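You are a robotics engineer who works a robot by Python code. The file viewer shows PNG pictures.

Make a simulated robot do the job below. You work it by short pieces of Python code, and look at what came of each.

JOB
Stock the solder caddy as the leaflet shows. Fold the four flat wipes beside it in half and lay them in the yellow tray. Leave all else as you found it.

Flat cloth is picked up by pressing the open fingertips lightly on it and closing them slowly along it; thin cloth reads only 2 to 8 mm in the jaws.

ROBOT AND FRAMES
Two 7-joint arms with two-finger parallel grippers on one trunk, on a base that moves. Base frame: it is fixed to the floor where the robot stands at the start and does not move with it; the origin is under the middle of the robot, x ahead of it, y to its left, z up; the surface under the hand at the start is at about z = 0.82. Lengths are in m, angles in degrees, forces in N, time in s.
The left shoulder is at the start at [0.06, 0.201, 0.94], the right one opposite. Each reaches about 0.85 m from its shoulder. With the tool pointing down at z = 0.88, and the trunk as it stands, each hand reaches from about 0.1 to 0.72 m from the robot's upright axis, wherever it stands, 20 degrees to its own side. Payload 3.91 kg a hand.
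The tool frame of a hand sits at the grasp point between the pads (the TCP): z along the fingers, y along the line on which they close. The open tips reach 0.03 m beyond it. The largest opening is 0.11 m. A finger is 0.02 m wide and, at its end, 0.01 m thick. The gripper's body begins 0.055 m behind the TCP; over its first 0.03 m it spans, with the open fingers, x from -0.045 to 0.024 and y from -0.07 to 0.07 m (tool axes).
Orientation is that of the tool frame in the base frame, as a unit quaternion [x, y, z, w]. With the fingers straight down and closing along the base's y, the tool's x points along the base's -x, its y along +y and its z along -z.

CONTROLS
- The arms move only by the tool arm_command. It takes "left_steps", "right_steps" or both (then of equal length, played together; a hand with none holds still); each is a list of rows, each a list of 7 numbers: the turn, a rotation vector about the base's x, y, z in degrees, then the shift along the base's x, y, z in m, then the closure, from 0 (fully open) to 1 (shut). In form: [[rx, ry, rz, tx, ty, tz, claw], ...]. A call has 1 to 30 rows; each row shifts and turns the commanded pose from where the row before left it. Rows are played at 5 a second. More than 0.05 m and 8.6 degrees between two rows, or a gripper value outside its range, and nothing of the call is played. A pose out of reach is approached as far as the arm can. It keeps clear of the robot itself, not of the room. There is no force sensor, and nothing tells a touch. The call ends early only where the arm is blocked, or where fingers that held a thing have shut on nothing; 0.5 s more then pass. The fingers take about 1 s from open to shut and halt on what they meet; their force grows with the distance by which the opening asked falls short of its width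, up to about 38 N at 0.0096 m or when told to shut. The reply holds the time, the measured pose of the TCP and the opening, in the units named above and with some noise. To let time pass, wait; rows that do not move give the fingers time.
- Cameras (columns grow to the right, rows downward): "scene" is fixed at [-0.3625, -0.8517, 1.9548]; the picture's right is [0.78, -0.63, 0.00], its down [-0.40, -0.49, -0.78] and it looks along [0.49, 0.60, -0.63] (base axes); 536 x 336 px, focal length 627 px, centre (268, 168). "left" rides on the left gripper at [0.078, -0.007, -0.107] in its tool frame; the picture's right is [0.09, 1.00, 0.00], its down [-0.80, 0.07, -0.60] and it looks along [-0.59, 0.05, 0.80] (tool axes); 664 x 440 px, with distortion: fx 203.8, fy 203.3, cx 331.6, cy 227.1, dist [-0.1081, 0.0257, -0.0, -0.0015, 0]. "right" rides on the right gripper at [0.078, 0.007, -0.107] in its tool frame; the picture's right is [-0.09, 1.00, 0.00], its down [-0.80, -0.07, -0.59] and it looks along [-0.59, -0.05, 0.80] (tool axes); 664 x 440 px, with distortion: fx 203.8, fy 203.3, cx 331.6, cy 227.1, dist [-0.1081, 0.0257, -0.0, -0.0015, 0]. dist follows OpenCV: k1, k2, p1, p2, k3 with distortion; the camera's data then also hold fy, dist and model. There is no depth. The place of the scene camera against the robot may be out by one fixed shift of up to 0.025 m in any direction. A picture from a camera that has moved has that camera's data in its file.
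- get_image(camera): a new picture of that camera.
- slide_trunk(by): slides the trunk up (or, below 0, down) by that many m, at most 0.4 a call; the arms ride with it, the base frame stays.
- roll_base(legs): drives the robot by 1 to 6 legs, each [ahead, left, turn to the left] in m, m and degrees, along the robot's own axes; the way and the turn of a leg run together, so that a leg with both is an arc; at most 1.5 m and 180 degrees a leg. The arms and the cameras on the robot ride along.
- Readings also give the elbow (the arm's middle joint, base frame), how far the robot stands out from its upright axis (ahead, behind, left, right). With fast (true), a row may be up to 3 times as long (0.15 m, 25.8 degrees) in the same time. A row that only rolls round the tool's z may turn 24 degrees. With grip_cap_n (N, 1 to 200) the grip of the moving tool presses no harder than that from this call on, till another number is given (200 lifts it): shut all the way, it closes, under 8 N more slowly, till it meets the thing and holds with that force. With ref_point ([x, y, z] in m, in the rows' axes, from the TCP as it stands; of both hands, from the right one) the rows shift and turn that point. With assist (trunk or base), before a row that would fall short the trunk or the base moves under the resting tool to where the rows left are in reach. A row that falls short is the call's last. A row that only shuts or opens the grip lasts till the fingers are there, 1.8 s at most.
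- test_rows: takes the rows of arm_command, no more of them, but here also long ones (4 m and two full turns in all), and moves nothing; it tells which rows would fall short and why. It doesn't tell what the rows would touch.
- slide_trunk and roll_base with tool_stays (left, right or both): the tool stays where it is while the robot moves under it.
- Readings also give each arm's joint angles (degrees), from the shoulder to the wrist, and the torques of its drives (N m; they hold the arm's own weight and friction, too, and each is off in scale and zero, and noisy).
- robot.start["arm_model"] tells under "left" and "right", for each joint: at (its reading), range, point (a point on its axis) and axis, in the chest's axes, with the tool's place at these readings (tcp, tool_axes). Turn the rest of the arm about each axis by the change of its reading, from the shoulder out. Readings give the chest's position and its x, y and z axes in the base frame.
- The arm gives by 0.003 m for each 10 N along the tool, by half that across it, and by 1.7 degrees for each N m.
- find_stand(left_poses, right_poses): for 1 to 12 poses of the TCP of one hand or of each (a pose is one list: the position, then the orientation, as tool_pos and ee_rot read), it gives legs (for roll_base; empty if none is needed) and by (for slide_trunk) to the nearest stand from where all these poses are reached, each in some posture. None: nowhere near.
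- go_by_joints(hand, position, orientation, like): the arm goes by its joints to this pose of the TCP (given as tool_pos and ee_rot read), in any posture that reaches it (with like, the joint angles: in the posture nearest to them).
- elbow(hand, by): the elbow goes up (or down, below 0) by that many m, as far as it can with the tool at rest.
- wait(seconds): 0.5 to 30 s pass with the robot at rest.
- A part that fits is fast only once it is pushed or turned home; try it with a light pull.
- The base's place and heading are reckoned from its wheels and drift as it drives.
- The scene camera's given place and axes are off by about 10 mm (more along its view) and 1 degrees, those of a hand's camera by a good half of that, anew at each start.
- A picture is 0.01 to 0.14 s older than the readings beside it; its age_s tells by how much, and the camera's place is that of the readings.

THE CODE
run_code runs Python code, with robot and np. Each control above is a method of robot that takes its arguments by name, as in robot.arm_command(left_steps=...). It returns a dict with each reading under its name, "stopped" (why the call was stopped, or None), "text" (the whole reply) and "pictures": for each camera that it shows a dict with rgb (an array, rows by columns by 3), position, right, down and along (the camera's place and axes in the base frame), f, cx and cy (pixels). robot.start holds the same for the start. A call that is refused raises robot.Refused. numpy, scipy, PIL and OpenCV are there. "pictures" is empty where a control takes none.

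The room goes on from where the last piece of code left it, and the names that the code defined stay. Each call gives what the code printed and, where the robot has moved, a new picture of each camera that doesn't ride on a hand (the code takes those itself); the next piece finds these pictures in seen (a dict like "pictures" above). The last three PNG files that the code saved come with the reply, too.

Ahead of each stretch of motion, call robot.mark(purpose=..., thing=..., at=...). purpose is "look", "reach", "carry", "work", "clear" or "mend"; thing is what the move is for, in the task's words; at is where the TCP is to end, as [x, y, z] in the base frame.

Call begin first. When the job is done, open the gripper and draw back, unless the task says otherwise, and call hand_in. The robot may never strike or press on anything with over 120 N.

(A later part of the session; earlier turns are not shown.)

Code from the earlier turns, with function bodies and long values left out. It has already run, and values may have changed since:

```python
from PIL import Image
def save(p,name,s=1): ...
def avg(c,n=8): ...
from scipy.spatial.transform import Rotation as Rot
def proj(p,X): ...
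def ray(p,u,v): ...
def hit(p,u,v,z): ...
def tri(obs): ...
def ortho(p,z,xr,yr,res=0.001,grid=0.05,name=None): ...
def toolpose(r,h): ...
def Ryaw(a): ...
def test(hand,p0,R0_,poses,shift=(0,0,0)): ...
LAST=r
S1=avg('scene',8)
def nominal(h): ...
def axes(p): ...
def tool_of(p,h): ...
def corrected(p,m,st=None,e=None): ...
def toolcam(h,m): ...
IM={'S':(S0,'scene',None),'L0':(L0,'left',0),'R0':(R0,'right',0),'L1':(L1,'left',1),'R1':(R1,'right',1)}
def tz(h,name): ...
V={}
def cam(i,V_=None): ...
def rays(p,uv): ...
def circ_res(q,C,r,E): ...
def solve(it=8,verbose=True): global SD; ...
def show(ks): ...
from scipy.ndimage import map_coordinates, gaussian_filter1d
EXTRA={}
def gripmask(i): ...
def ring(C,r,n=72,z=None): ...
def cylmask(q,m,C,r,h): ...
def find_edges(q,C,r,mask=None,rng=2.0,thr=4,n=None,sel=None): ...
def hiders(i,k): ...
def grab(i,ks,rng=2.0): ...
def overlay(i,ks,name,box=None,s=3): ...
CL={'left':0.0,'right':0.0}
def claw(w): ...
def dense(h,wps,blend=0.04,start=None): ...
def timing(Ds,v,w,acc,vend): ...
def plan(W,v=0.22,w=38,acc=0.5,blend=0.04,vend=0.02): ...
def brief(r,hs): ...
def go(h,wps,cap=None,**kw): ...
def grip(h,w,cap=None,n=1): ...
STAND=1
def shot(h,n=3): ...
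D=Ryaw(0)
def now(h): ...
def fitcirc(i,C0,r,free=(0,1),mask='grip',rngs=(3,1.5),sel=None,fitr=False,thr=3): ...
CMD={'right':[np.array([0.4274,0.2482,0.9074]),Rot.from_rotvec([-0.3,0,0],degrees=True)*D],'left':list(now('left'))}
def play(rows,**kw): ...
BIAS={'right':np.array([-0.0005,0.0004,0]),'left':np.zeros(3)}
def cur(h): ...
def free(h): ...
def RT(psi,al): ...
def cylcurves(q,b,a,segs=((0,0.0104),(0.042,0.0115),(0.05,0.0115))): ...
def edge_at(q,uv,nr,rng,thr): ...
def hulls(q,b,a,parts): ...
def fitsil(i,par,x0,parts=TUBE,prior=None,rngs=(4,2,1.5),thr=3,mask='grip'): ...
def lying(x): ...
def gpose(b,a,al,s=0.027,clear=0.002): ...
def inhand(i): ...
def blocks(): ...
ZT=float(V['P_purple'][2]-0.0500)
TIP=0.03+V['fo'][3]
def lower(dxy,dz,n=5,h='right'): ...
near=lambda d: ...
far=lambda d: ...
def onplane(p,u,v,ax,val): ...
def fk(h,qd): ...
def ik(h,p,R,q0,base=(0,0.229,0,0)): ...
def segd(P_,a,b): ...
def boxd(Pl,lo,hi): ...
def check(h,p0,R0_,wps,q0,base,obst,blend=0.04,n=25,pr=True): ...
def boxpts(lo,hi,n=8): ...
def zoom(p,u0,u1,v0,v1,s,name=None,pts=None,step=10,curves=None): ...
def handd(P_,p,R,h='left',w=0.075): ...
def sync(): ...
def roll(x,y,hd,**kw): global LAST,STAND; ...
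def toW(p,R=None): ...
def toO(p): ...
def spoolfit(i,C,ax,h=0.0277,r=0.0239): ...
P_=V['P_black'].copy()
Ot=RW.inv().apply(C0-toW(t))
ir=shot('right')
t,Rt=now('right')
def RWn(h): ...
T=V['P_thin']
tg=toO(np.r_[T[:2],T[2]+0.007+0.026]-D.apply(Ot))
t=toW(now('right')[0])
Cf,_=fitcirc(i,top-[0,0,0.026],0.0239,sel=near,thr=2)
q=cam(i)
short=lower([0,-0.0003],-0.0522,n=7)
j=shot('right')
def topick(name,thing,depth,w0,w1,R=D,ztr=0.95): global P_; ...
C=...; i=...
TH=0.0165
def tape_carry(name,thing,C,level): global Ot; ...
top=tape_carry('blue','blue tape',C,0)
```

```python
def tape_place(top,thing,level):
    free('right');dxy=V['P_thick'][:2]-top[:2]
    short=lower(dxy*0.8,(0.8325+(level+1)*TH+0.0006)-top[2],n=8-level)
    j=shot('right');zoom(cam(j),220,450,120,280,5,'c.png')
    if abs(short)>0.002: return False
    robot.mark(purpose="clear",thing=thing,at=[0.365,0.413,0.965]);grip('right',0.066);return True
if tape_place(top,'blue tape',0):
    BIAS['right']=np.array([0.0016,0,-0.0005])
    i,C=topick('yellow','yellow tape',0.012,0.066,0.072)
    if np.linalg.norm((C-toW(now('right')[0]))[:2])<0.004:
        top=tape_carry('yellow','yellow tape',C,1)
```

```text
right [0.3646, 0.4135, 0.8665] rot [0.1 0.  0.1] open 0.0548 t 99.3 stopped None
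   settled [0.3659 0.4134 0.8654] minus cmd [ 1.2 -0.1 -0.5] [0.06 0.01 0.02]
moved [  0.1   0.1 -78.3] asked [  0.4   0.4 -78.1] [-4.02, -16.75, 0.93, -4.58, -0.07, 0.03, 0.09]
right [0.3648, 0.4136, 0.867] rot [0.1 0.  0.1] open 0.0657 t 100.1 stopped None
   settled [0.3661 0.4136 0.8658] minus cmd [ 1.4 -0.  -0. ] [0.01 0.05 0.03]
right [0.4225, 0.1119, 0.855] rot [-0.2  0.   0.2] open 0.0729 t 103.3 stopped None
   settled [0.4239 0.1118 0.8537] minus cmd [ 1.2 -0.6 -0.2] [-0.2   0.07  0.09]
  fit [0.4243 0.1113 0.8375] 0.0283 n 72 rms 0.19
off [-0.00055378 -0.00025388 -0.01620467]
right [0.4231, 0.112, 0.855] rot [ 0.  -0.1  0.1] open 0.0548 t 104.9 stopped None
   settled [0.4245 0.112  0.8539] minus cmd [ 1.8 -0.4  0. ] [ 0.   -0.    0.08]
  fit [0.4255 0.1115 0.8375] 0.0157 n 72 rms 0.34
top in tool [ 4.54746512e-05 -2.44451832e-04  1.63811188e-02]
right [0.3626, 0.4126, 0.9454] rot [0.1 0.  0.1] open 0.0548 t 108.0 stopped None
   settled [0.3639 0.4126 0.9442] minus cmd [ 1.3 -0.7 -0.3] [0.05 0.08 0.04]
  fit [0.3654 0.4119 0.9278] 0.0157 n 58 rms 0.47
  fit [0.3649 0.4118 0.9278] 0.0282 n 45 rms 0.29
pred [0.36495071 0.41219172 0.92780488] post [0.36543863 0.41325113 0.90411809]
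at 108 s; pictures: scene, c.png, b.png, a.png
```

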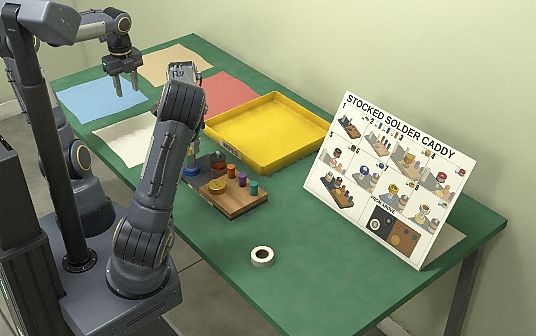

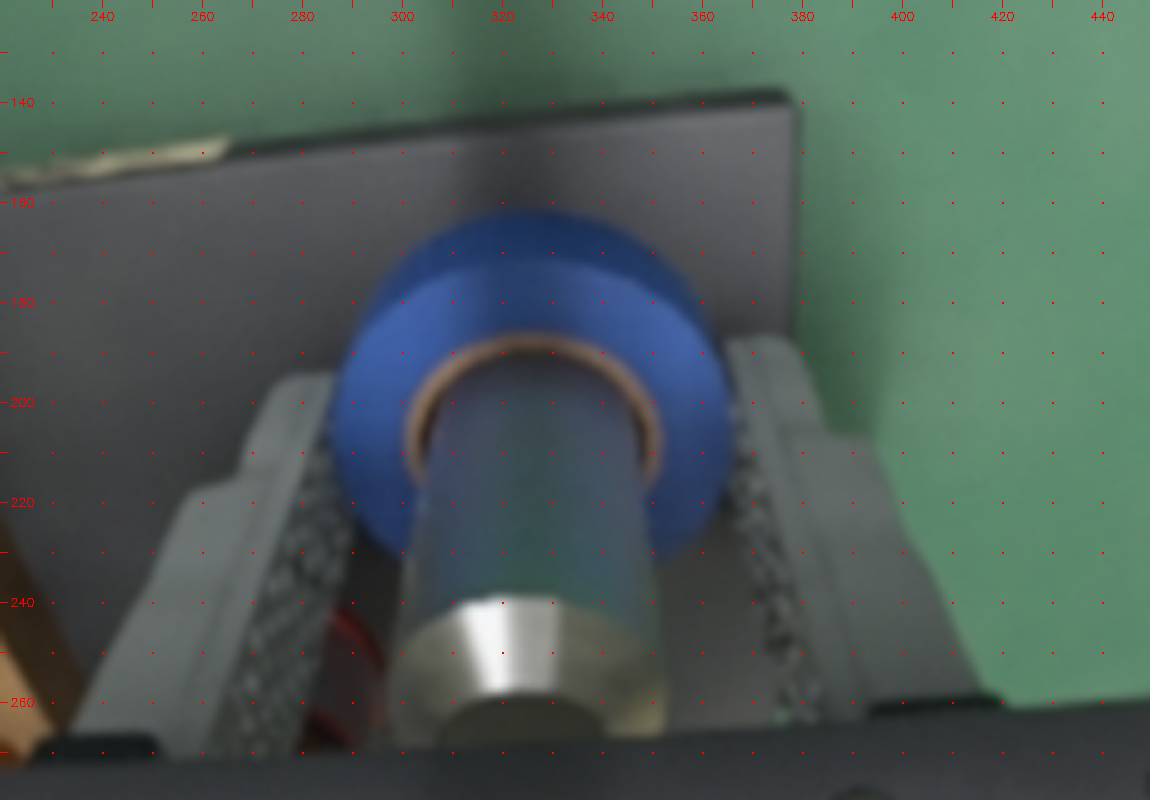

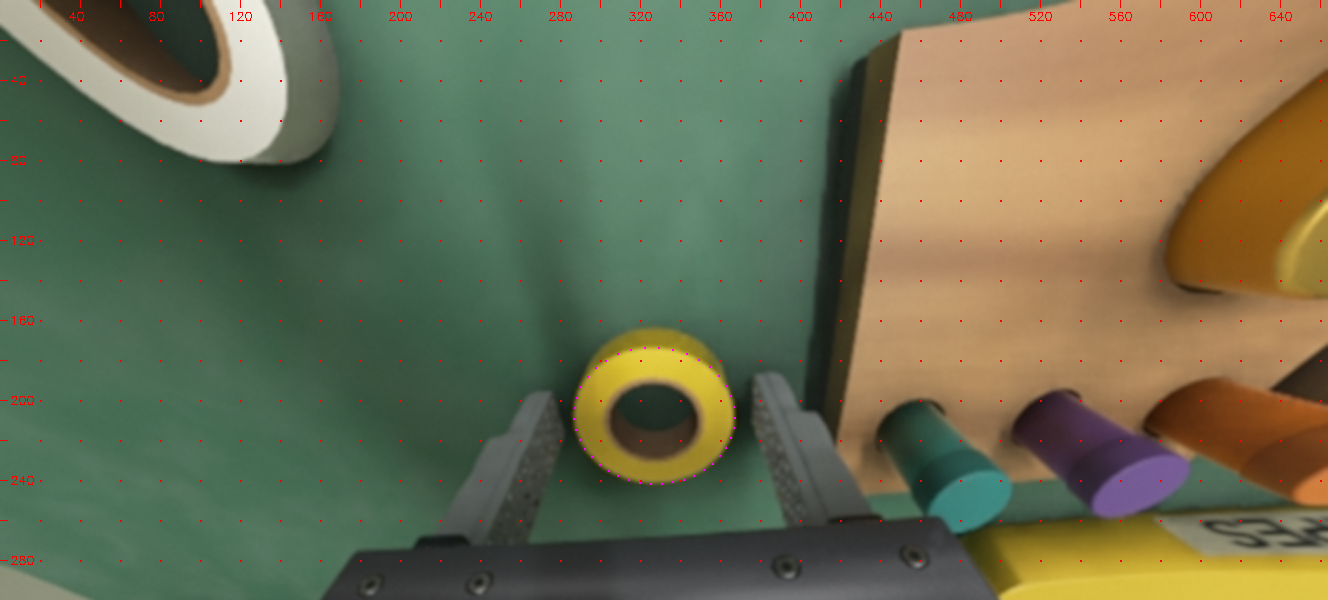

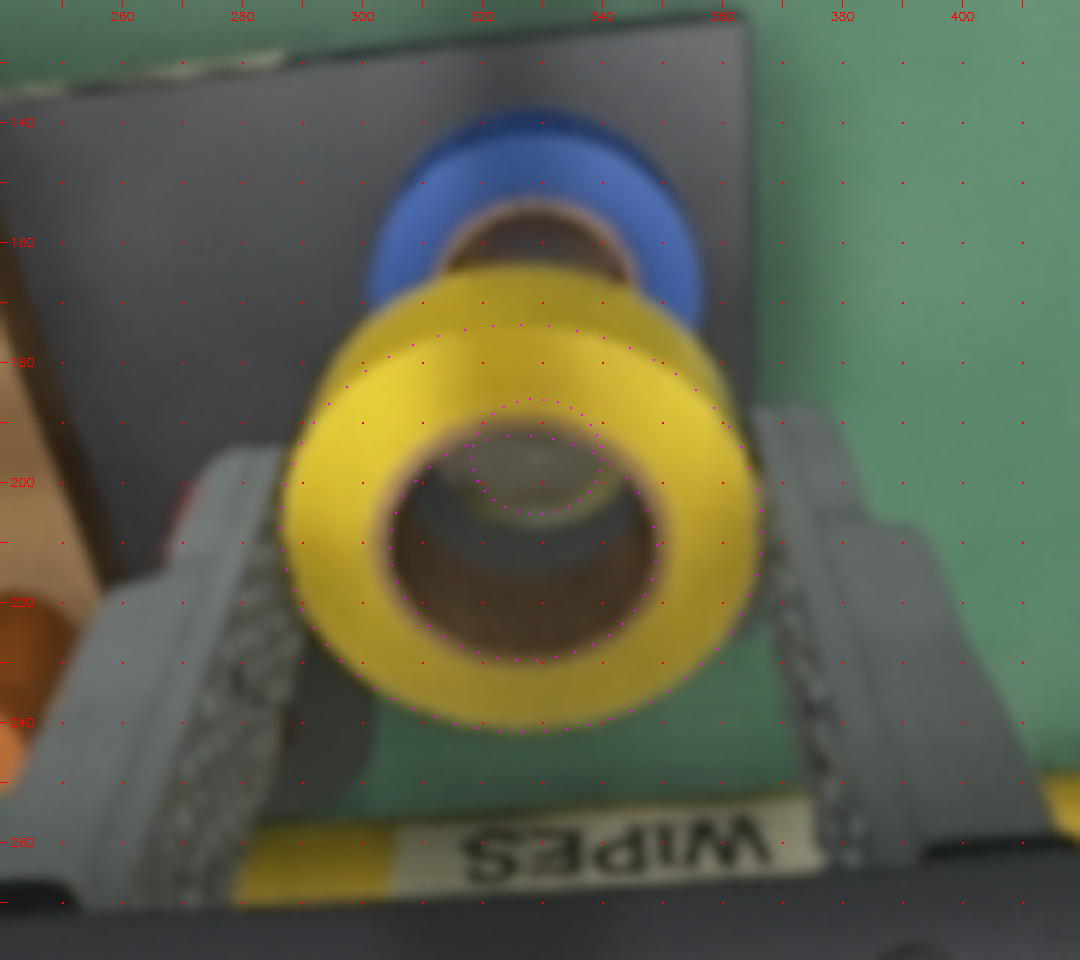

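```python
if tape_place(top,'yellow tape',1):
    BIAS['right']=np.array([0.0013,-0.0002,-0.0003])
    i,C=topick('white','white tape',0.012,0.066,0.076)
    if np.linalg.norm((C-toW(now('right')[0]))[:2])<0.004:
        top=tape_carry('white','white tape',C,2)
```

```text
right [0.3631, 0.4136, 0.8849] rot [0.1 0.  0.1] open 0.0548 t 109.7 stopped None
   settled [0.3645 0.4137 0.8838] minus cmd [ 1.7 -0.7  1.1] [0.08 0.06 0.04]
moved [  0.6   1.1 -60.4] asked [  0.2   1.1 -61.7] [-3.32, -13.36, 0.54, -4.35, 0.01, 0.21, 0.02]
right [0.3635, 0.4136, 0.8829] rot [0.1 0.1 0.1] open 0.0657 t 110.6 stopped None
   settled [0.3648 0.4136 0.8817] minus cmd [ 2.  -0.8 -1. ] [0.   0.12 0.02]
right [0.3039, 0.0115, 0.8549] rot [ 0.2 -0.1  0.1] open 0.0766 t 114.6 stopped None
   settled [0.3052 0.0114 0.8536] minus cmd [ 1.4 -1.4  0.1] [ 0.13 -0.01  0.06]
  fit [0.3051 0.0115 0.8373] 0.0283 n 72 rms 0.17
off [-0.00113223  0.00036332 -0.01631981]
right [0.3044, 0.0119, 0.8544] rot [0.1 0.2 0.1] open 0.0538 t 116.2 stopped None
   settled [0.3057 0.012  0.8531] minus cmd [ 1.9 -0.9 -0.3] [0.08 0.26 0.03]
  fit [0.3053 0.0115 0.8373] 0.0157 n 54 rms 0.82
top in tool [ 0.00129669 -0.00021055  0.01586055]
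right [0.3642, 0.4126, 0.9454] rot [0.1 0.  0.1] open 0.0538 t 120.0 stopped None
   settled [0.3656 0.4128 0.9442] minus cmd [ 1.9 -0.6  0.2] [0.03 0.1  0.01]
  fit [0.364  0.4133 0.9283] 0.0157 n 31 rms 0.51
  fit [0.3655 0.4119 0.9283] 0.0282 n 45 rms 0.26
pred [0.36549609 0.41222875 0.92830056] post [0.36544092 0.41326338 0.90414893]
at 120 s; pictures: scene, c.png, b.png, a.png
```

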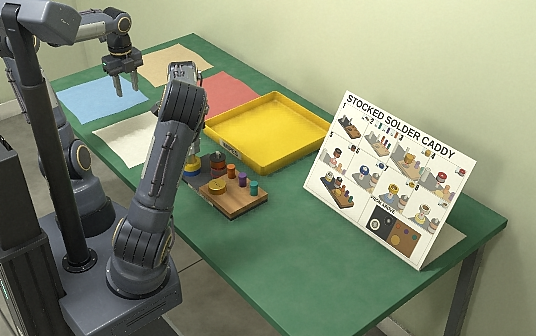

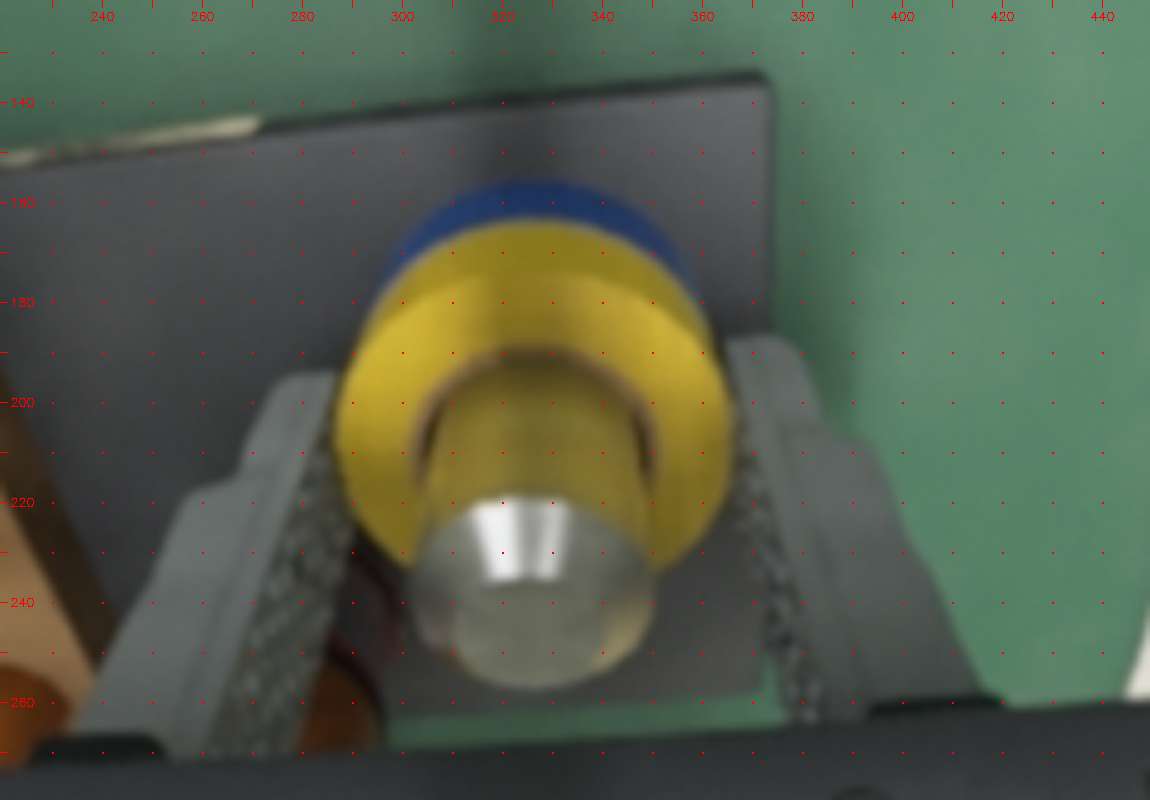

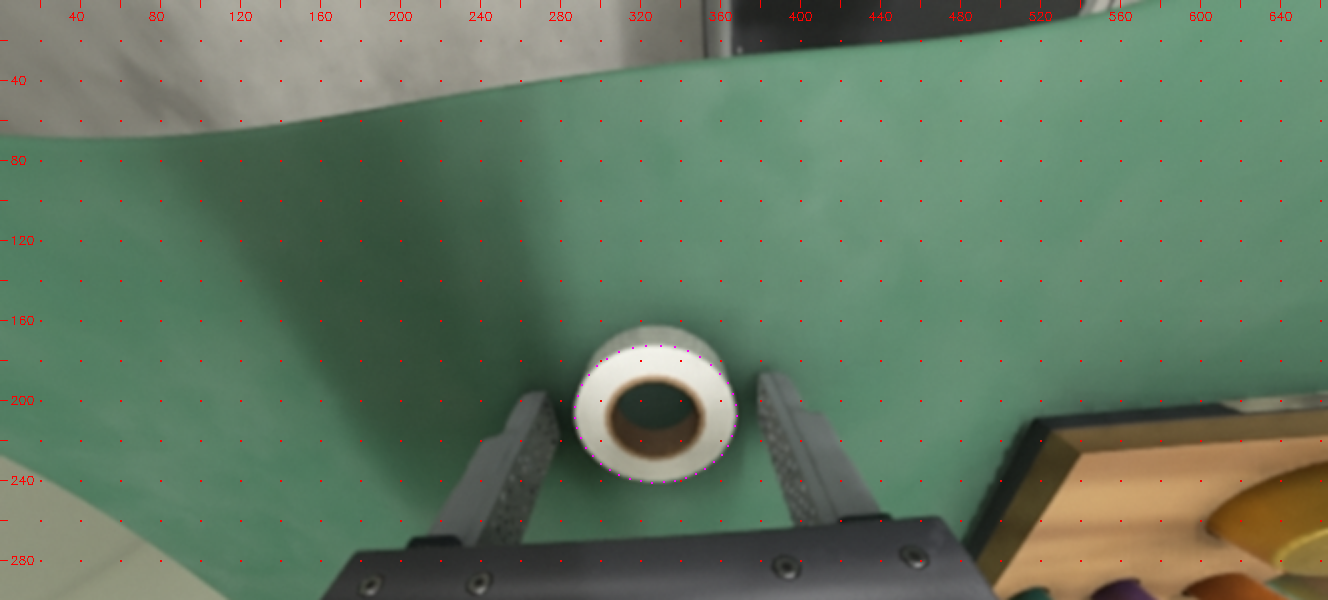

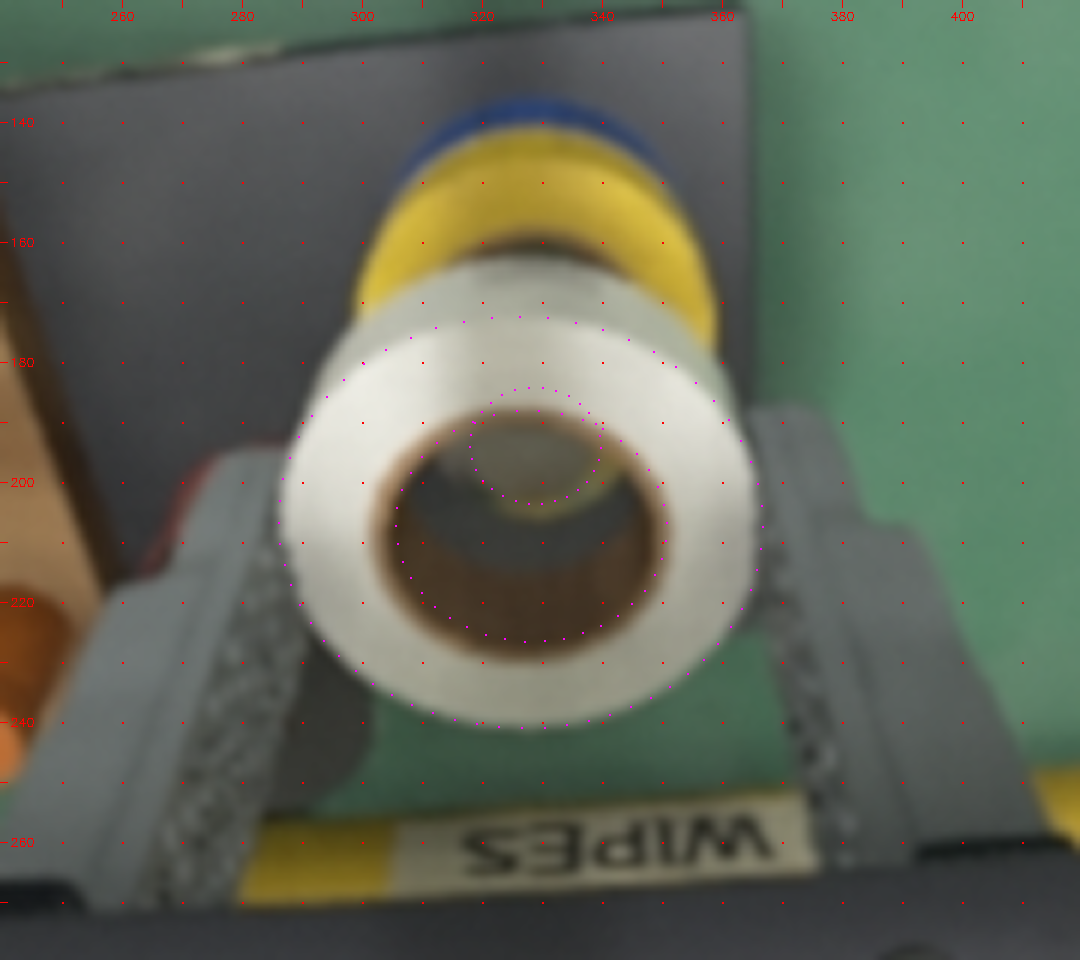

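```python
TH=0.0172
ok=tape_place(np.array([0.3655,0.4120,0.9283]),'white tape',2);print(ok)
S4=avg('scene',8);IM['S4']=(S4,'scene',None)
q=cam('R13');print('leg feet',hit(q,251,106,0),hit(q,253,117,0),hit(q,559,81,0),hit(q,554,91,0))
q=cam('R23');print(hit(q,67,48,0),hit(q,60,38,0))
qs=cam('S');print('left leg top',hit(qs,52,113,0.78),hit(qs,62,118,0.78))
qs=cam('S');qs['rgb']=S1['rgb']
ortho(qs,ZT,(0.15,0.92),(0.2,1.22),name='a.png',grid=0.05)
ortho(cam('L32'),ZT,(0.15,0.92),(0.2,1.22),name='b.png',grid=0.05) if 'L32' in IM else print(list(IM));
```

```text
right [0.3644, 0.4134, 0.9023] rot [0.1 0.  0.1] open 0.0538 t 121.5 stopped None
   settled [0.3657 0.4134 0.9011] minus cmd [ 2.1 -1.   0.7] [ 0.02  0.08 -0.  ]
moved [  0.1   0.6 -43.1] asked [ -0.    1.  -43.6] [-3.67, -13.91, 0.63, -4.55, -0.15, -0.02, 0.11]
right [0.3647, 0.4133, 0.9014] rot [0.  0.1 0. ] open 0.0657 t 122.6 stopped None
   settled [0.3661 0.4133 0.9003] minus cmd [ 2.5 -1.1 -0.1] [-0.06  0.13 -0.01]
True
leg feet [ 0.23966542 -0.2355902   0.        ] [ 0.28617511 -0.23974287  0.        ] [0.23744485 1.14183572 0.        ] [0.27272204 1.14327472 0.        ]
[-0.30345714 -0.81006951  0.        ] [-0.32478483 -0.79720379  0.        ]
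left leg top [0.21030368 1.06356362 0.78      ] [0.22312958 1.01035018 0.78      ]
at 123 s; pictures: scene, c.png, a.png, b.png
```

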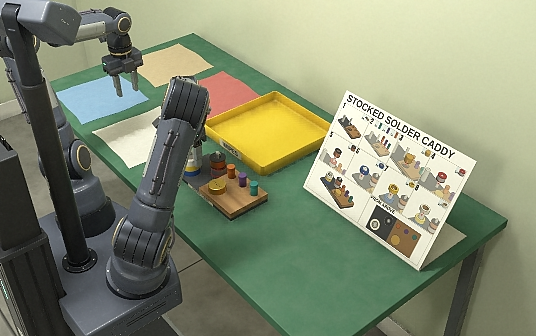

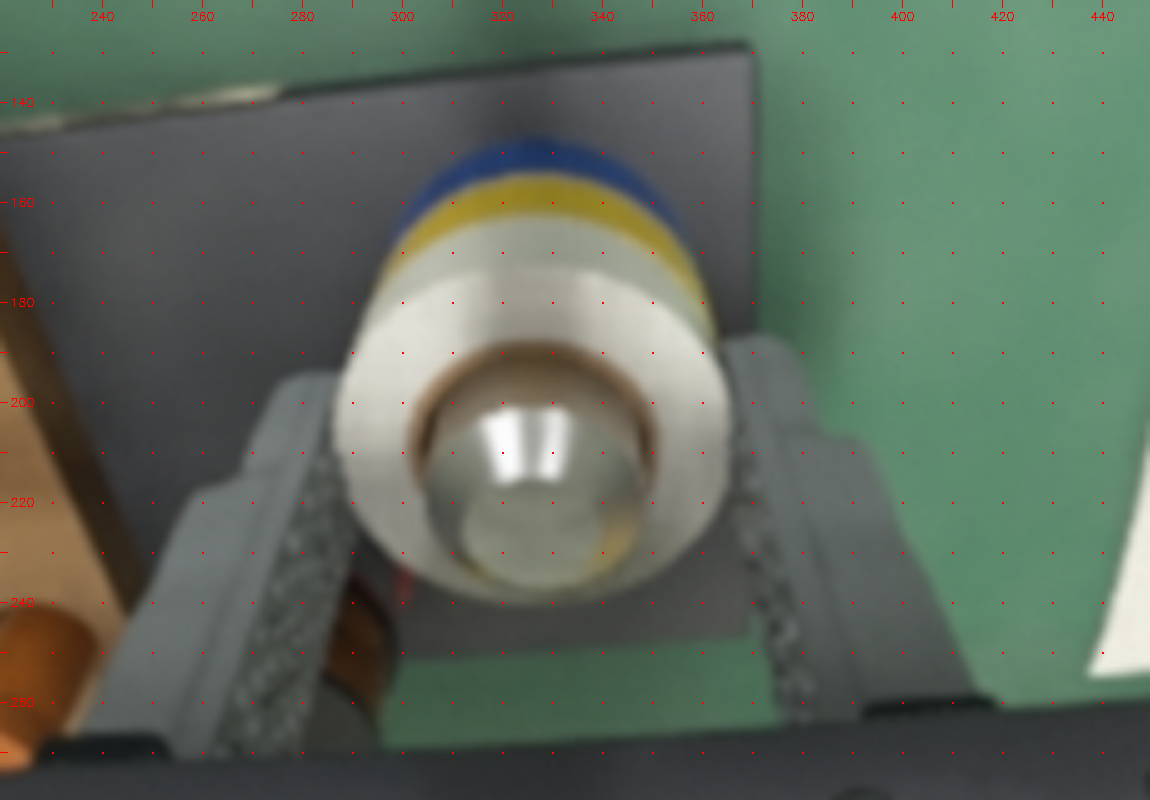

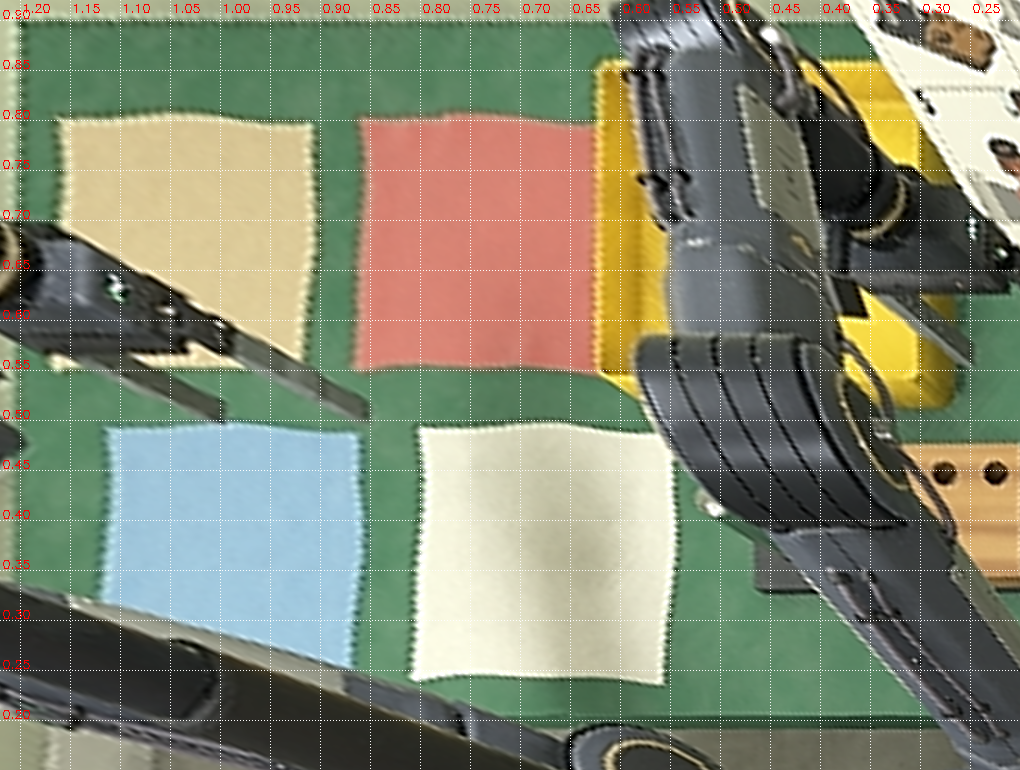

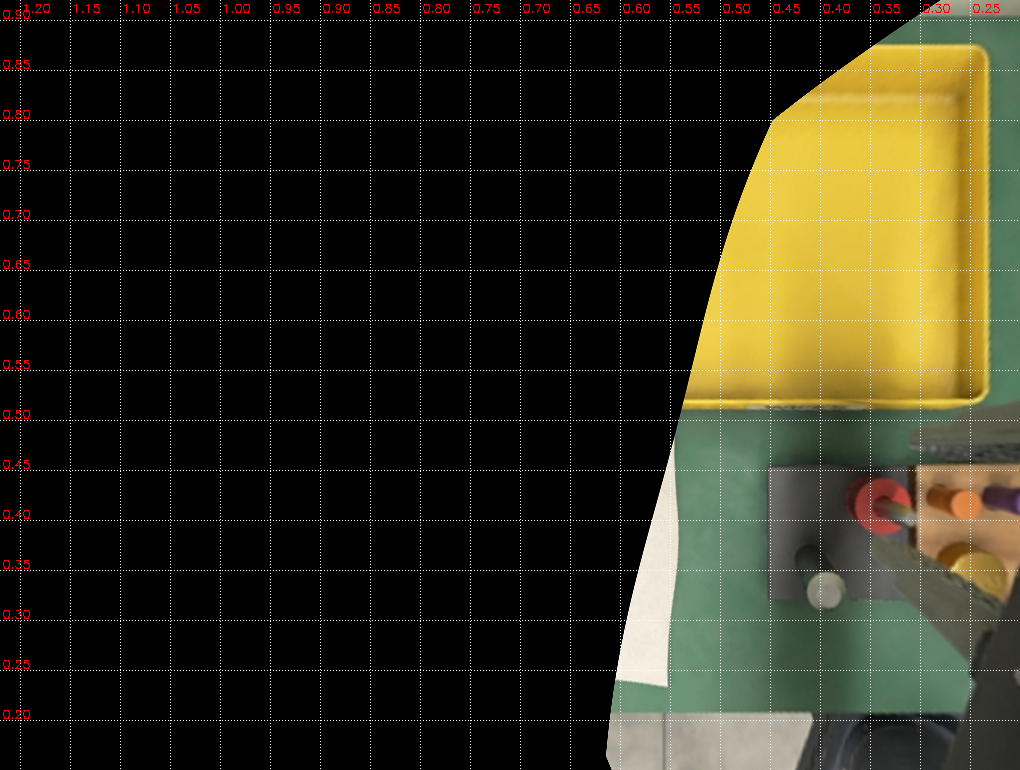

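```python
print([k for k in IM])
iL=[k for k in IM if k[0]=='L'][-1];q=cam(iL);print(iL,q['position'])
for u,v in((200,155),(210,135),(232,127),(205,170)): print([ (hit(q,u,v,z)[:2]-[-0.007,0.347]).round(3) for z in(0.1,0.2,0.3)])
q=cam('R13')
for u,v in((291,67),(315,98),(400,92),(423,72)): print([ (hit(q,u,v,z)[:2]-[-0.0,0.23]).round(3) for z in(0.1,0.2,0.3)])
def outline(i,seed,z=None,tol=22):
    q=cam(i);z=z or ZT+0.001;xr=(seed[0]-0.16,seed[0]+0.16);yr=(seed[1]-0.16,seed[1]+0.16)
    return ortho(q,z,xr,yr,res=0.0007,grid=0.05)
ims=[outline(iL,(0.362,0.674)),outline(iL,(0.672,0.735)),outline('L22',(0.672,0.735))],[outline('L1',(0.362,0.674)),outline('L1',(0.362,0.982)),outline('L0',(0.672,1.034))]
Image.fromarray(np.vstack([np.hstack([a[:457,:457] for a in row]) for row in ims])).save('a.png')
show(['wNR','wNL','wFR','wFL','bFR','bFL','rNL','tNL','tFL'])
```

```text
['S', 'L0', 'R0', 'L1', 'R1', 'R2', 'R3', 'R4', 'R5', 'R6', 'R7', 'R8', 'S2', 'R9', 'R10', 'R11', 'R12', 'R13', 'R14', 'R15', 'R16', 'R17', 'R18', 'R19', 'R20', 'L21', 'S3', 'L22', 'R23', 'L24', 'L25', 'L26', 'L27', 'R28', 'L29', 'L30', 'R31', 'L32', 'R33', 'L34', 'R35', 'R36', 'R37', 'R38', 'R39', 'R40', 'R41', 'R42', 'R43', 'R44', 'R45', 'R46', 'R47', 'R48', 'R49', 'S4']
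L34 [0.33756679 0.78885622 1.11322025]
[array([-0.312,  0.088]), array([-0.247,  0.123]), array([-0.183,  0.158])]
[array([-0.235,  0.192]), array([-0.178,  0.217]), array([-0.121,  0.241])]
[array([-0.118,  0.235]), array([-0.072,  0.256]), array([-0.027,  0.276])]
[array([-0.305,  0.007]), array([-0.241,  0.05 ]), array([-0.177,  0.093])]
[array([ 0.121, -0.242]), array([ 0.127, -0.226]), array([ 0.134, -0.211])]
[array([ 0.234, -0.167]), array([ 0.229, -0.159]), array([ 0.223, -0.152])]
[array([0.238, 0.17 ]), array([0.232, 0.141]), array([0.226, 0.112])]
[array([0.173, 0.254]), array([0.174, 0.216]), array([0.175, 0.178])]
wNR [0.2351 0.553  0.8233] [0.7 0.7 1.4] []
wNL [0.2389 0.8023 0.823 ] [0.8 1.4 1.5] []
wFR [0.4852 0.5456 0.823 ] [1.6 1.2 1.6] []
wFL [0.491  0.7976 0.8232] [2.  2.7 1.7] []
bFR [0.4858 0.856  0.8233] [1.6 2.  1.7] []
bFL [0.4898 1.1055 0.8234] [1.7 3.3 1.7] []
rNL [0.5487 0.8606 0.8232] [2.3 3.1 1.7] []
tNL [0.5476 1.1596 0.8231] [2.1 3.6 1.7] []
tFL [0.7999 1.1507 0.8232] [3.9 4.9 1.7] []
at 123 s; pictures: a.png
```

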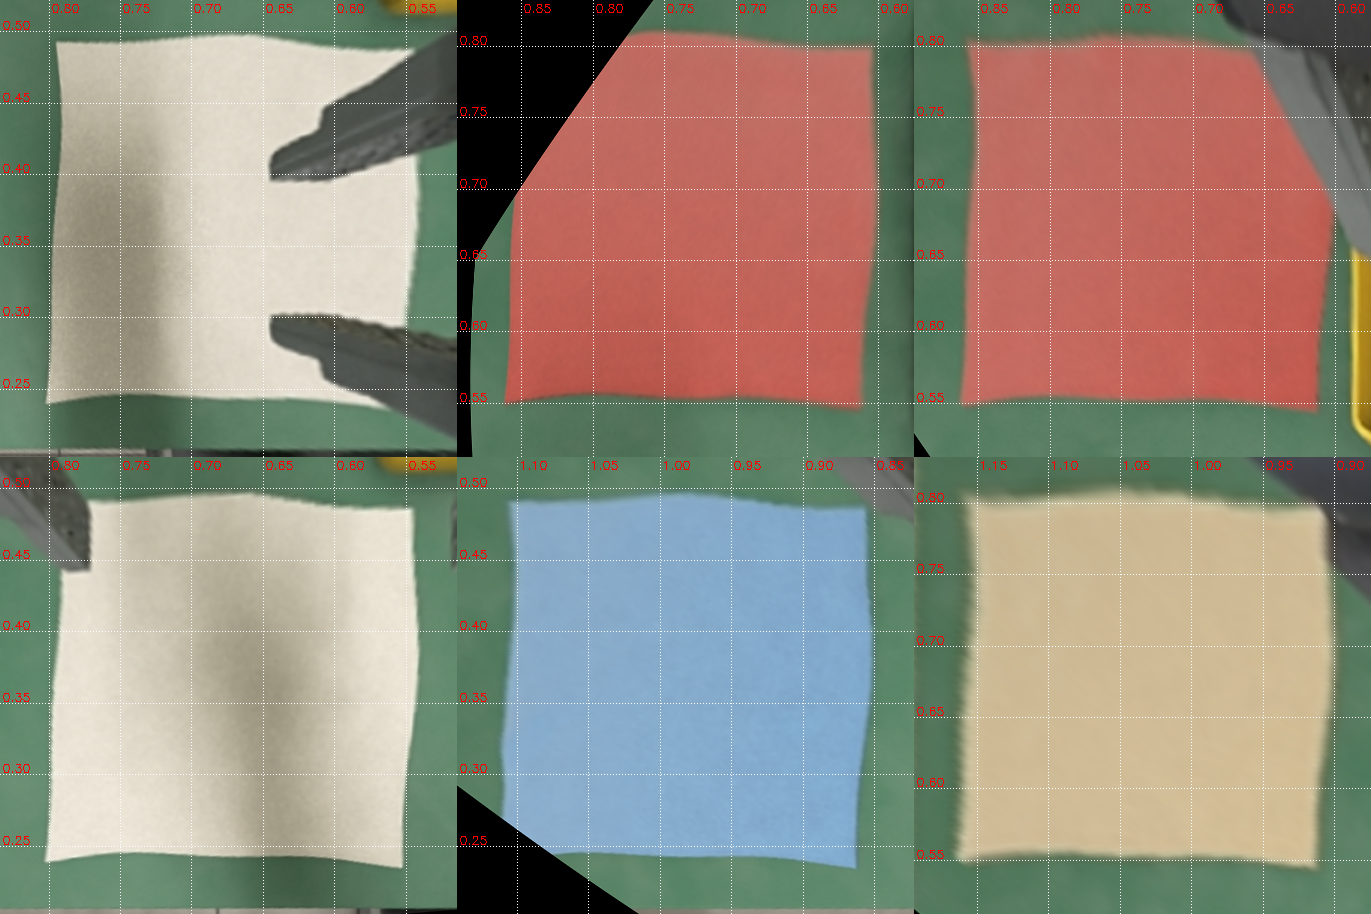

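```python
RL=RT(-90-1.3,0);RR=RT(90-1.3,0)
WIPE={'white':np.array([0.3663,0.672]),'blue':np.array([0.3665,0.981]),'red':np.array([0.676,0.732]),'tan':np.array([0.6755,1.030])}
HS=0.085
def pinchpts(k,z):
    c=WIPE[k];d=np.array([np.sin(np.radians(1.3)),np.cos(np.radians(1.3))])
    return {'left':toO(np.r_[c+HS*d,z]),'right':toO(np.r_[c-HS*d,z])}
free('left');BIAS['right']=np.array([0.0014,0,-0.0008])
G=pinchpts('white',0.90);cr=cur('right')[0];cl_=cur('left')[0]
WR=[([cr[0],cr[1],0.955],RT(8,0),0.066),([G['right'][0],cr[1],0.975],RR,0.046)]
WL=[(cl_*0.7+0.3*np.r_[G['left'][:2],0.96],None,0.046),(np.r_[G['left'][:2],0.96],RL,0.046)]
print(test('right',*cur('right'),[(w[0],w[1]) for w in WR]))
robot.mark(purpose="reach",thing="white wipe",at=list(pinchpts('white',0.847)['right']))
r=play(plan({'left':WL,'right':WR},w=42,blend=0.012))
print(r['right_joint angles'],r['left_joint angles'])
def rollby(dy,dx=0,dh=0,**kw):
    global LAST,STAND
    r=robot.roll_base(legs=[[float(dx),float(dy),float(dh)]],**kw);LAST=r;old=V['st%d'%STAND].copy();STAND+=1;V['st%d'%STAND]=old
    for h in('left','right'):
        t,R=now(h);CMD[h]=[t-BIAS[h],R]
    print('chest',r['chest position'],'heading',np.degrees(np.arctan2(r['chest axes'][0][1],r['chest axes'][0][0])).round(2),r['robot x, y, heading'],r['stopped']);brief(r,['left','right']);return r
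r=rollby(G['right'][1]-now('right')[0][1],tool_stays='left')
il=shot('left');ir=shot('right');save(IM[il][0],'a.png',2);save(IM[ir][0],'b.png',2)
```

```text
every row is in reach
left [0.3656, 0.7578, 0.9597] rot [ -0.1  -0.3 -91.3] open 0.0469 t 125.6 stopped None
right [0.3625, 0.4134, 0.9764] rot [ 0.3  0.3 89. ] open 0.0479 t 125.6 stopped None
   settled [0.3668 0.7576 0.9596] minus cmd [ 1.5  0.5 -0.6] [-0.2  -0.11  0.03]
   settled [0.3636 0.4141 0.9752] minus cmd [ 1.9 -0.3 -0.6] [-0.14  0.33  0.21]
[-26.2, 35.6, 31.3, 86.3, -29.0, 81.7, -24.3] [44.9, 5.2, 26.4, 95.2, -21.9, 74.4, -105.5]
chest [-0.0084, 0.5201, 0.9398] heading 0.34 [-0.0119, 0.5203, 0.3] None
left [0.365, 0.7574, 0.9605] rot [  0.   -0.1 -91.3] open 0.0469 t 129.6 stopped None
right [0.3606, 0.5866, 0.9766] rot [ 0.3  0.3 88.9] open 0.0479 t 129.6 stopped None
at 130 s; pictures: scene, a.png, b.png
```

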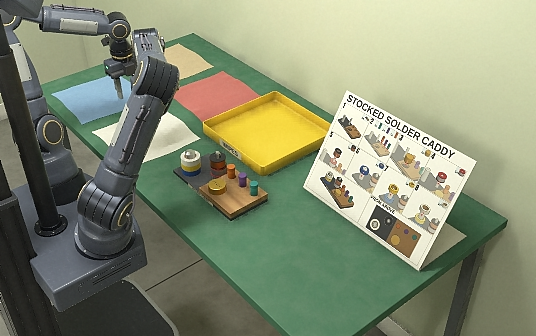

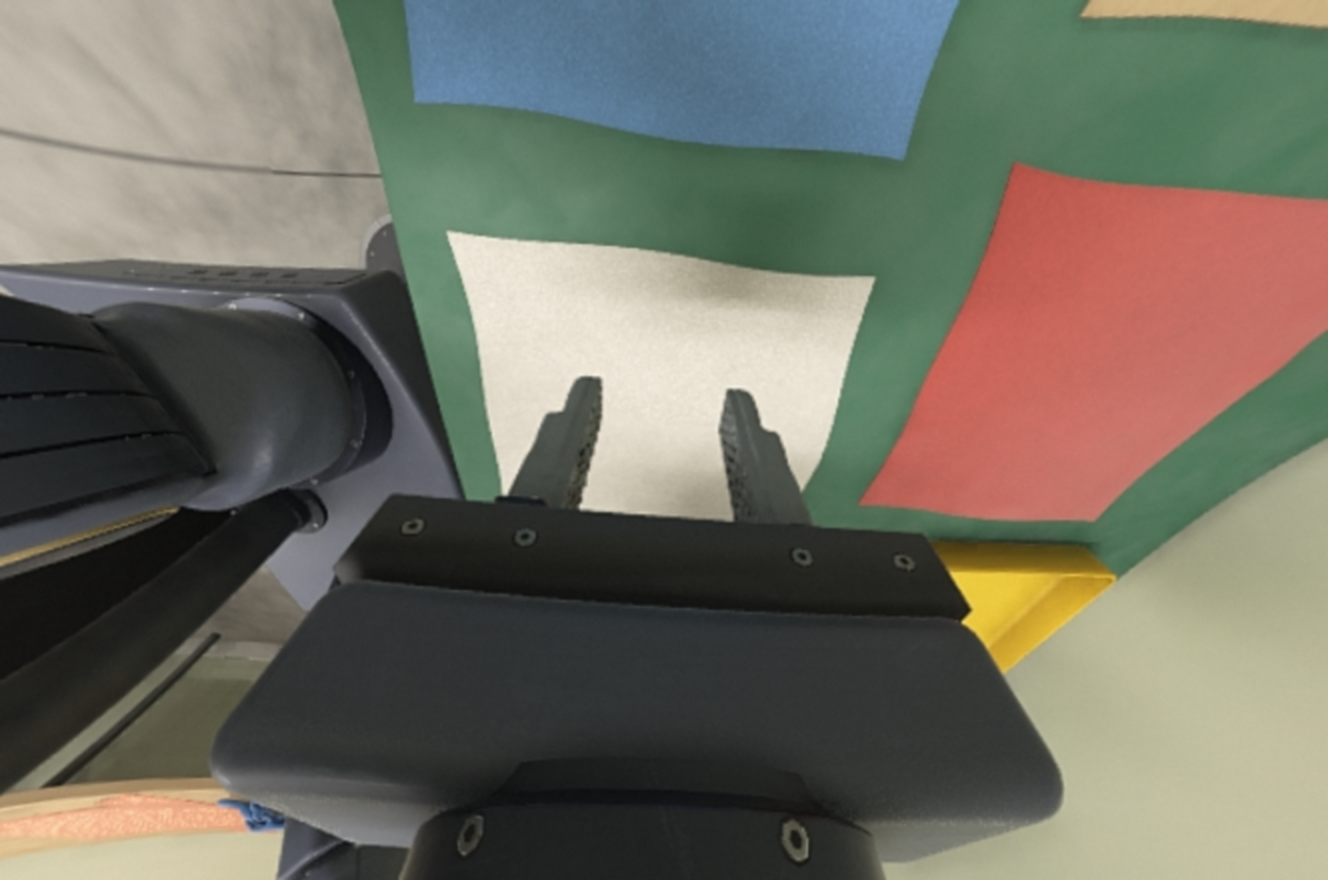

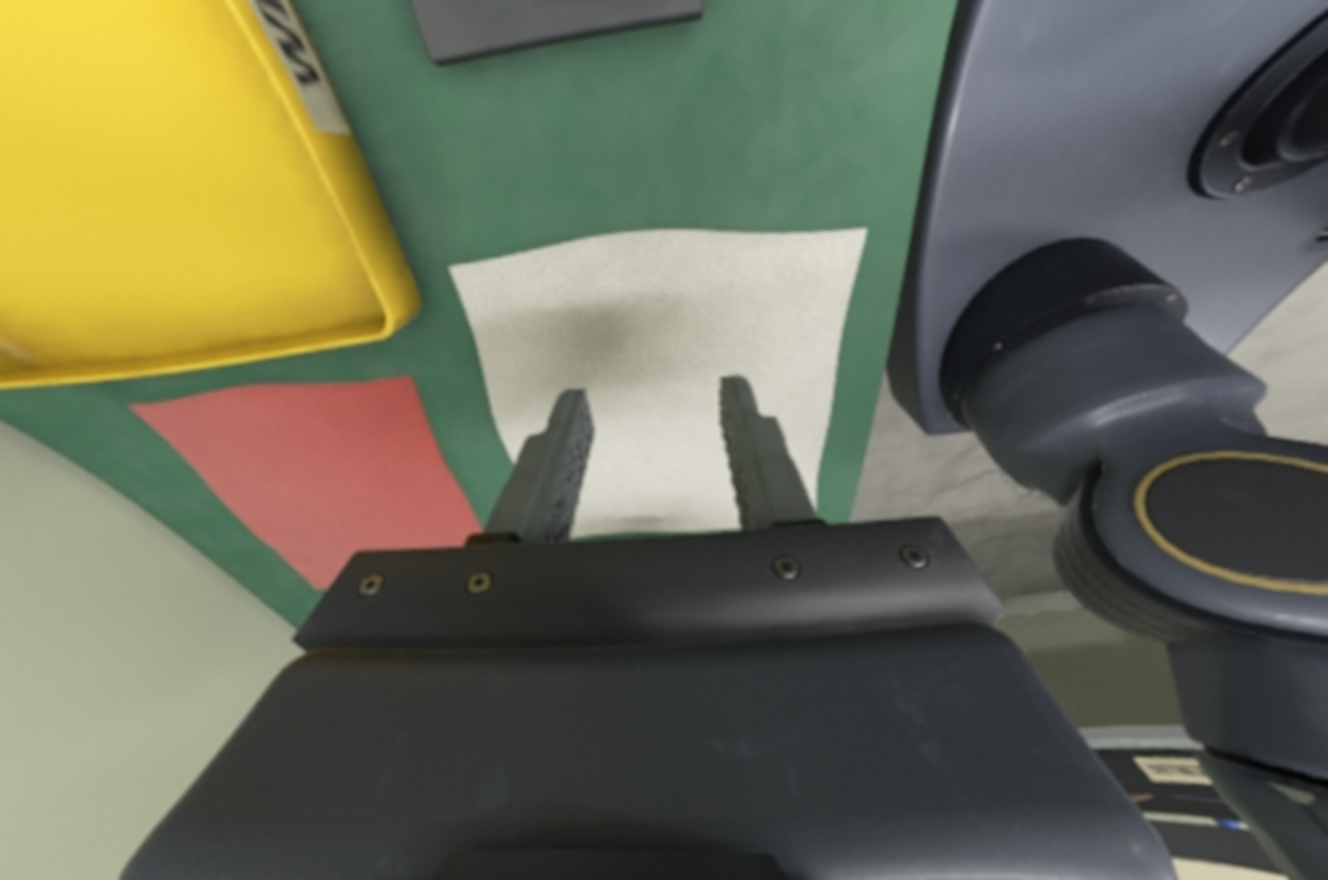

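```python
def camO(i): 
    p,c,s=IM[i];return corrected(p,V['m_'+c])
def scan(q,a,b,n=400):
    X=np.linspace(a,b,n);uv=proj(q,X);im=q['rgb'].astype(float)
    pr=np.stack([map_coordinates(im[...,c],[uv[:,1],uv[:,0]],order=1,mode='nearest') for c in range(3)],1)
    g=np.linalg.norm(gaussian_filter1d(pr,6,axis=0,order=1,mode='nearest'),axis=1);return X[np.argmax(g)]
def measure(k,il,ir,z=0.8225):
    c=toO(np.r_[WIPE[k],z]);out={}
    for h,i,s in(('left',il,1),('right',ir,-1)):
        q=camO(i);y=c[1]+s*HS
        xs=[(scan(q,[c[0]-0.147,yy,z],[c[0]-0.103,yy,z])[0],scan(q,[c[0]+0.103,yy,z],[c[0]+0.147,yy,z])[0]) for yy in(y-0.015,y,y+0.015)]
        ys=[scan(q,[xx,c[1]+s*0.105,z],[xx,c[1]+s*0.147,z])[1] for xx in(c[0]-0.1,c[0]-0.05,c[0]+0.05,c[0]+0.1)]
        print(h,np.round(xs,4).tolist(),np.round(ys,4));out[h]=(np.mean(xs),np.mean(ys))
    yc=(out['left'][1]+out['right'][1])/2
    G={'left':np.array([out['left'][0],yc+HS]),'right':np.array([out['right'][0],yc-HS])};print(G,'expected',pinchpts(k,z));return G
G=measure('white',il,ir)
ZP=0.8468
def test2(W):
    rows={}
    for h in W:
        p,R=cur(h);rows[h]=[]
        for w in W[h]:
            rows[h].append(list((w[1]*R.inv()).as_rotvec(degrees=True))+list(np.array(w[0])-p)+[CL[h]]);p=np.array(w[0]);R=w[1]
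    return robot.test_rows(**{h+'_steps':rows[h] for h in rows})['text']
RH={'left':RL,'right':RR}
print(test2({h:[(np.r_[G[h],ZP],RH[h])] for h in G}))
```

```text
left [[0.2447, 0.4904], [0.244, 0.4899], [0.2423, 0.49]] [0.7994 0.7982 0.7919 0.7922]
right [[0.2368, 0.4847], [0.2389, 0.4855], [0.2408, 0.4871]] [0.552  0.5475 0.5425 0.545 ]
{'left': array([0.36689006, 0.75608102]), 'right': array([0.36229524, 0.58608102])} expected {'left': array([0.36682671, 0.75741539, 0.8225    ]), 'right': array([0.36305701, 0.58745719, 0.8225    ])}
every row is in reach
at 130 s; pictures: scene
```

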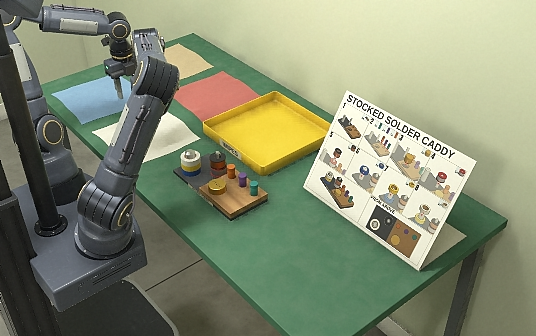

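```python
free('left');free('right');T0={h:LAST[h+'_joint torques'] for h in G}
W={h:[(np.r_[G[h],0.865],RH[h],0.046),(np.r_[G[h],ZP],RH[h],0.046)] for h in G}
r=play(plan(W,v=[0.16,0.035],blend=0.005))
for h in G:print(h,'z above aim',round(now(h)[0][2]-ZP,4),T0[h],r[h+'_joint torques'])
def both(name='a.png',box=(170,490,90,290),s=3):
    il=shot('left');ir=shot('right');Image.fromarray(np.hstack([zoom(IM[j][0],*box,s,step=20) for j in(il,ir)])).save(name);return il,ir
def scenez(name='b.png',box=(60,340,30,210),s=5,n=5):
    p=avg('scene',n);zoom(p,*box,s,name,step=0);return p
both();
```

```text
left [0.3657, 0.7557, 0.8513] rot [  0.1   0.  -91.3] open 0.0452 t 132.1 stopped None
right [0.3607, 0.5856, 0.8513] rot [ 0.1 -0.1 88.8] open 0.0452 t 132.1 stopped None
   settled [0.3668 0.7555 0.8513] minus cmd [ 1.5 -0.3  4.3] [ 0.11 -0.06  0.06]
   settled [0.3618 0.5861 0.85  ] minus cmd [0.9 0.  2.4] [-0.03  0.03  0.08]
left z above aim 0.0045 [-1.89, -8.75, 1.79, -6.82, -0.03, -0.01, -0.02] [-1.8, -5.7, 0.98, -2.7, 0.16, -0.45, 0.01]
right z above aim 0.0032 [-3.56, -15.36, 1.56, -5.05, 0.02, 0.07, 0.04] [-2.67, -12.37, 0.65, -2.66, -0.15, -0.11, 0.04]
at 132 s; pictures: scene, a.png
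```

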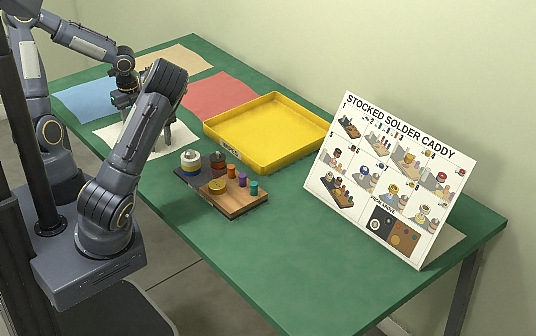

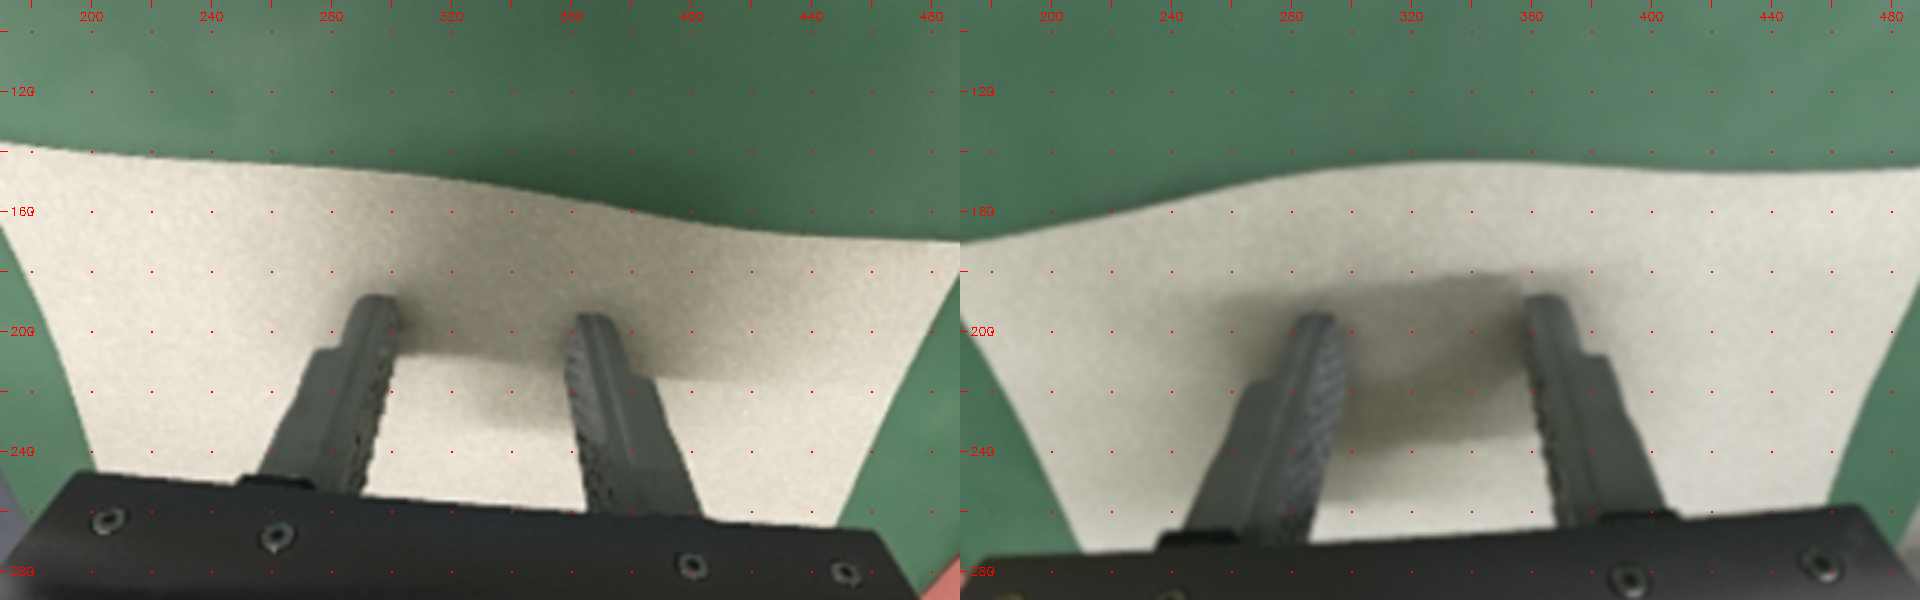

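```python
def pinch(dz={'left':0,'right':0},ws=(0.041,0.035,0.029,0.023,0.017,0.011,0.004,0,0)):
    rows={}
    for h in('left','right'):
        a=np.zeros((len(ws),7));a[0,5]=dz[h];a[:,6]=[claw(w) for w in ws];rows[h]=a
    return play(rows,grip_cap_n=30)
r=pinch({'left':0.002,'right':0.0008},ws=(0.041,0.035,0.029,0.023,0.017,0.011,0,0))
both();scenez();
```

```text
left [0.3658, 0.7557, 0.8514] rot [  0.3  -0.1 -91.3] open 0.0023 t 134.4 stopped None
right [0.3612, 0.5856, 0.8513] rot [ 0.1  0.  88.7] open 0.0023 t 134.4 stopped None
   settled [0.3671 0.7554 0.8513] minus cmd [ 1.7 -0.4  2.3] [ 0.05 -0.27  0.03]
   settled [0.3623 0.5862 0.85  ] minus cmd [1.4 0.1 1.6] [ 0.03  0.07 -0.03]
at 134 s; pictures: scene, a.png, b.png
```

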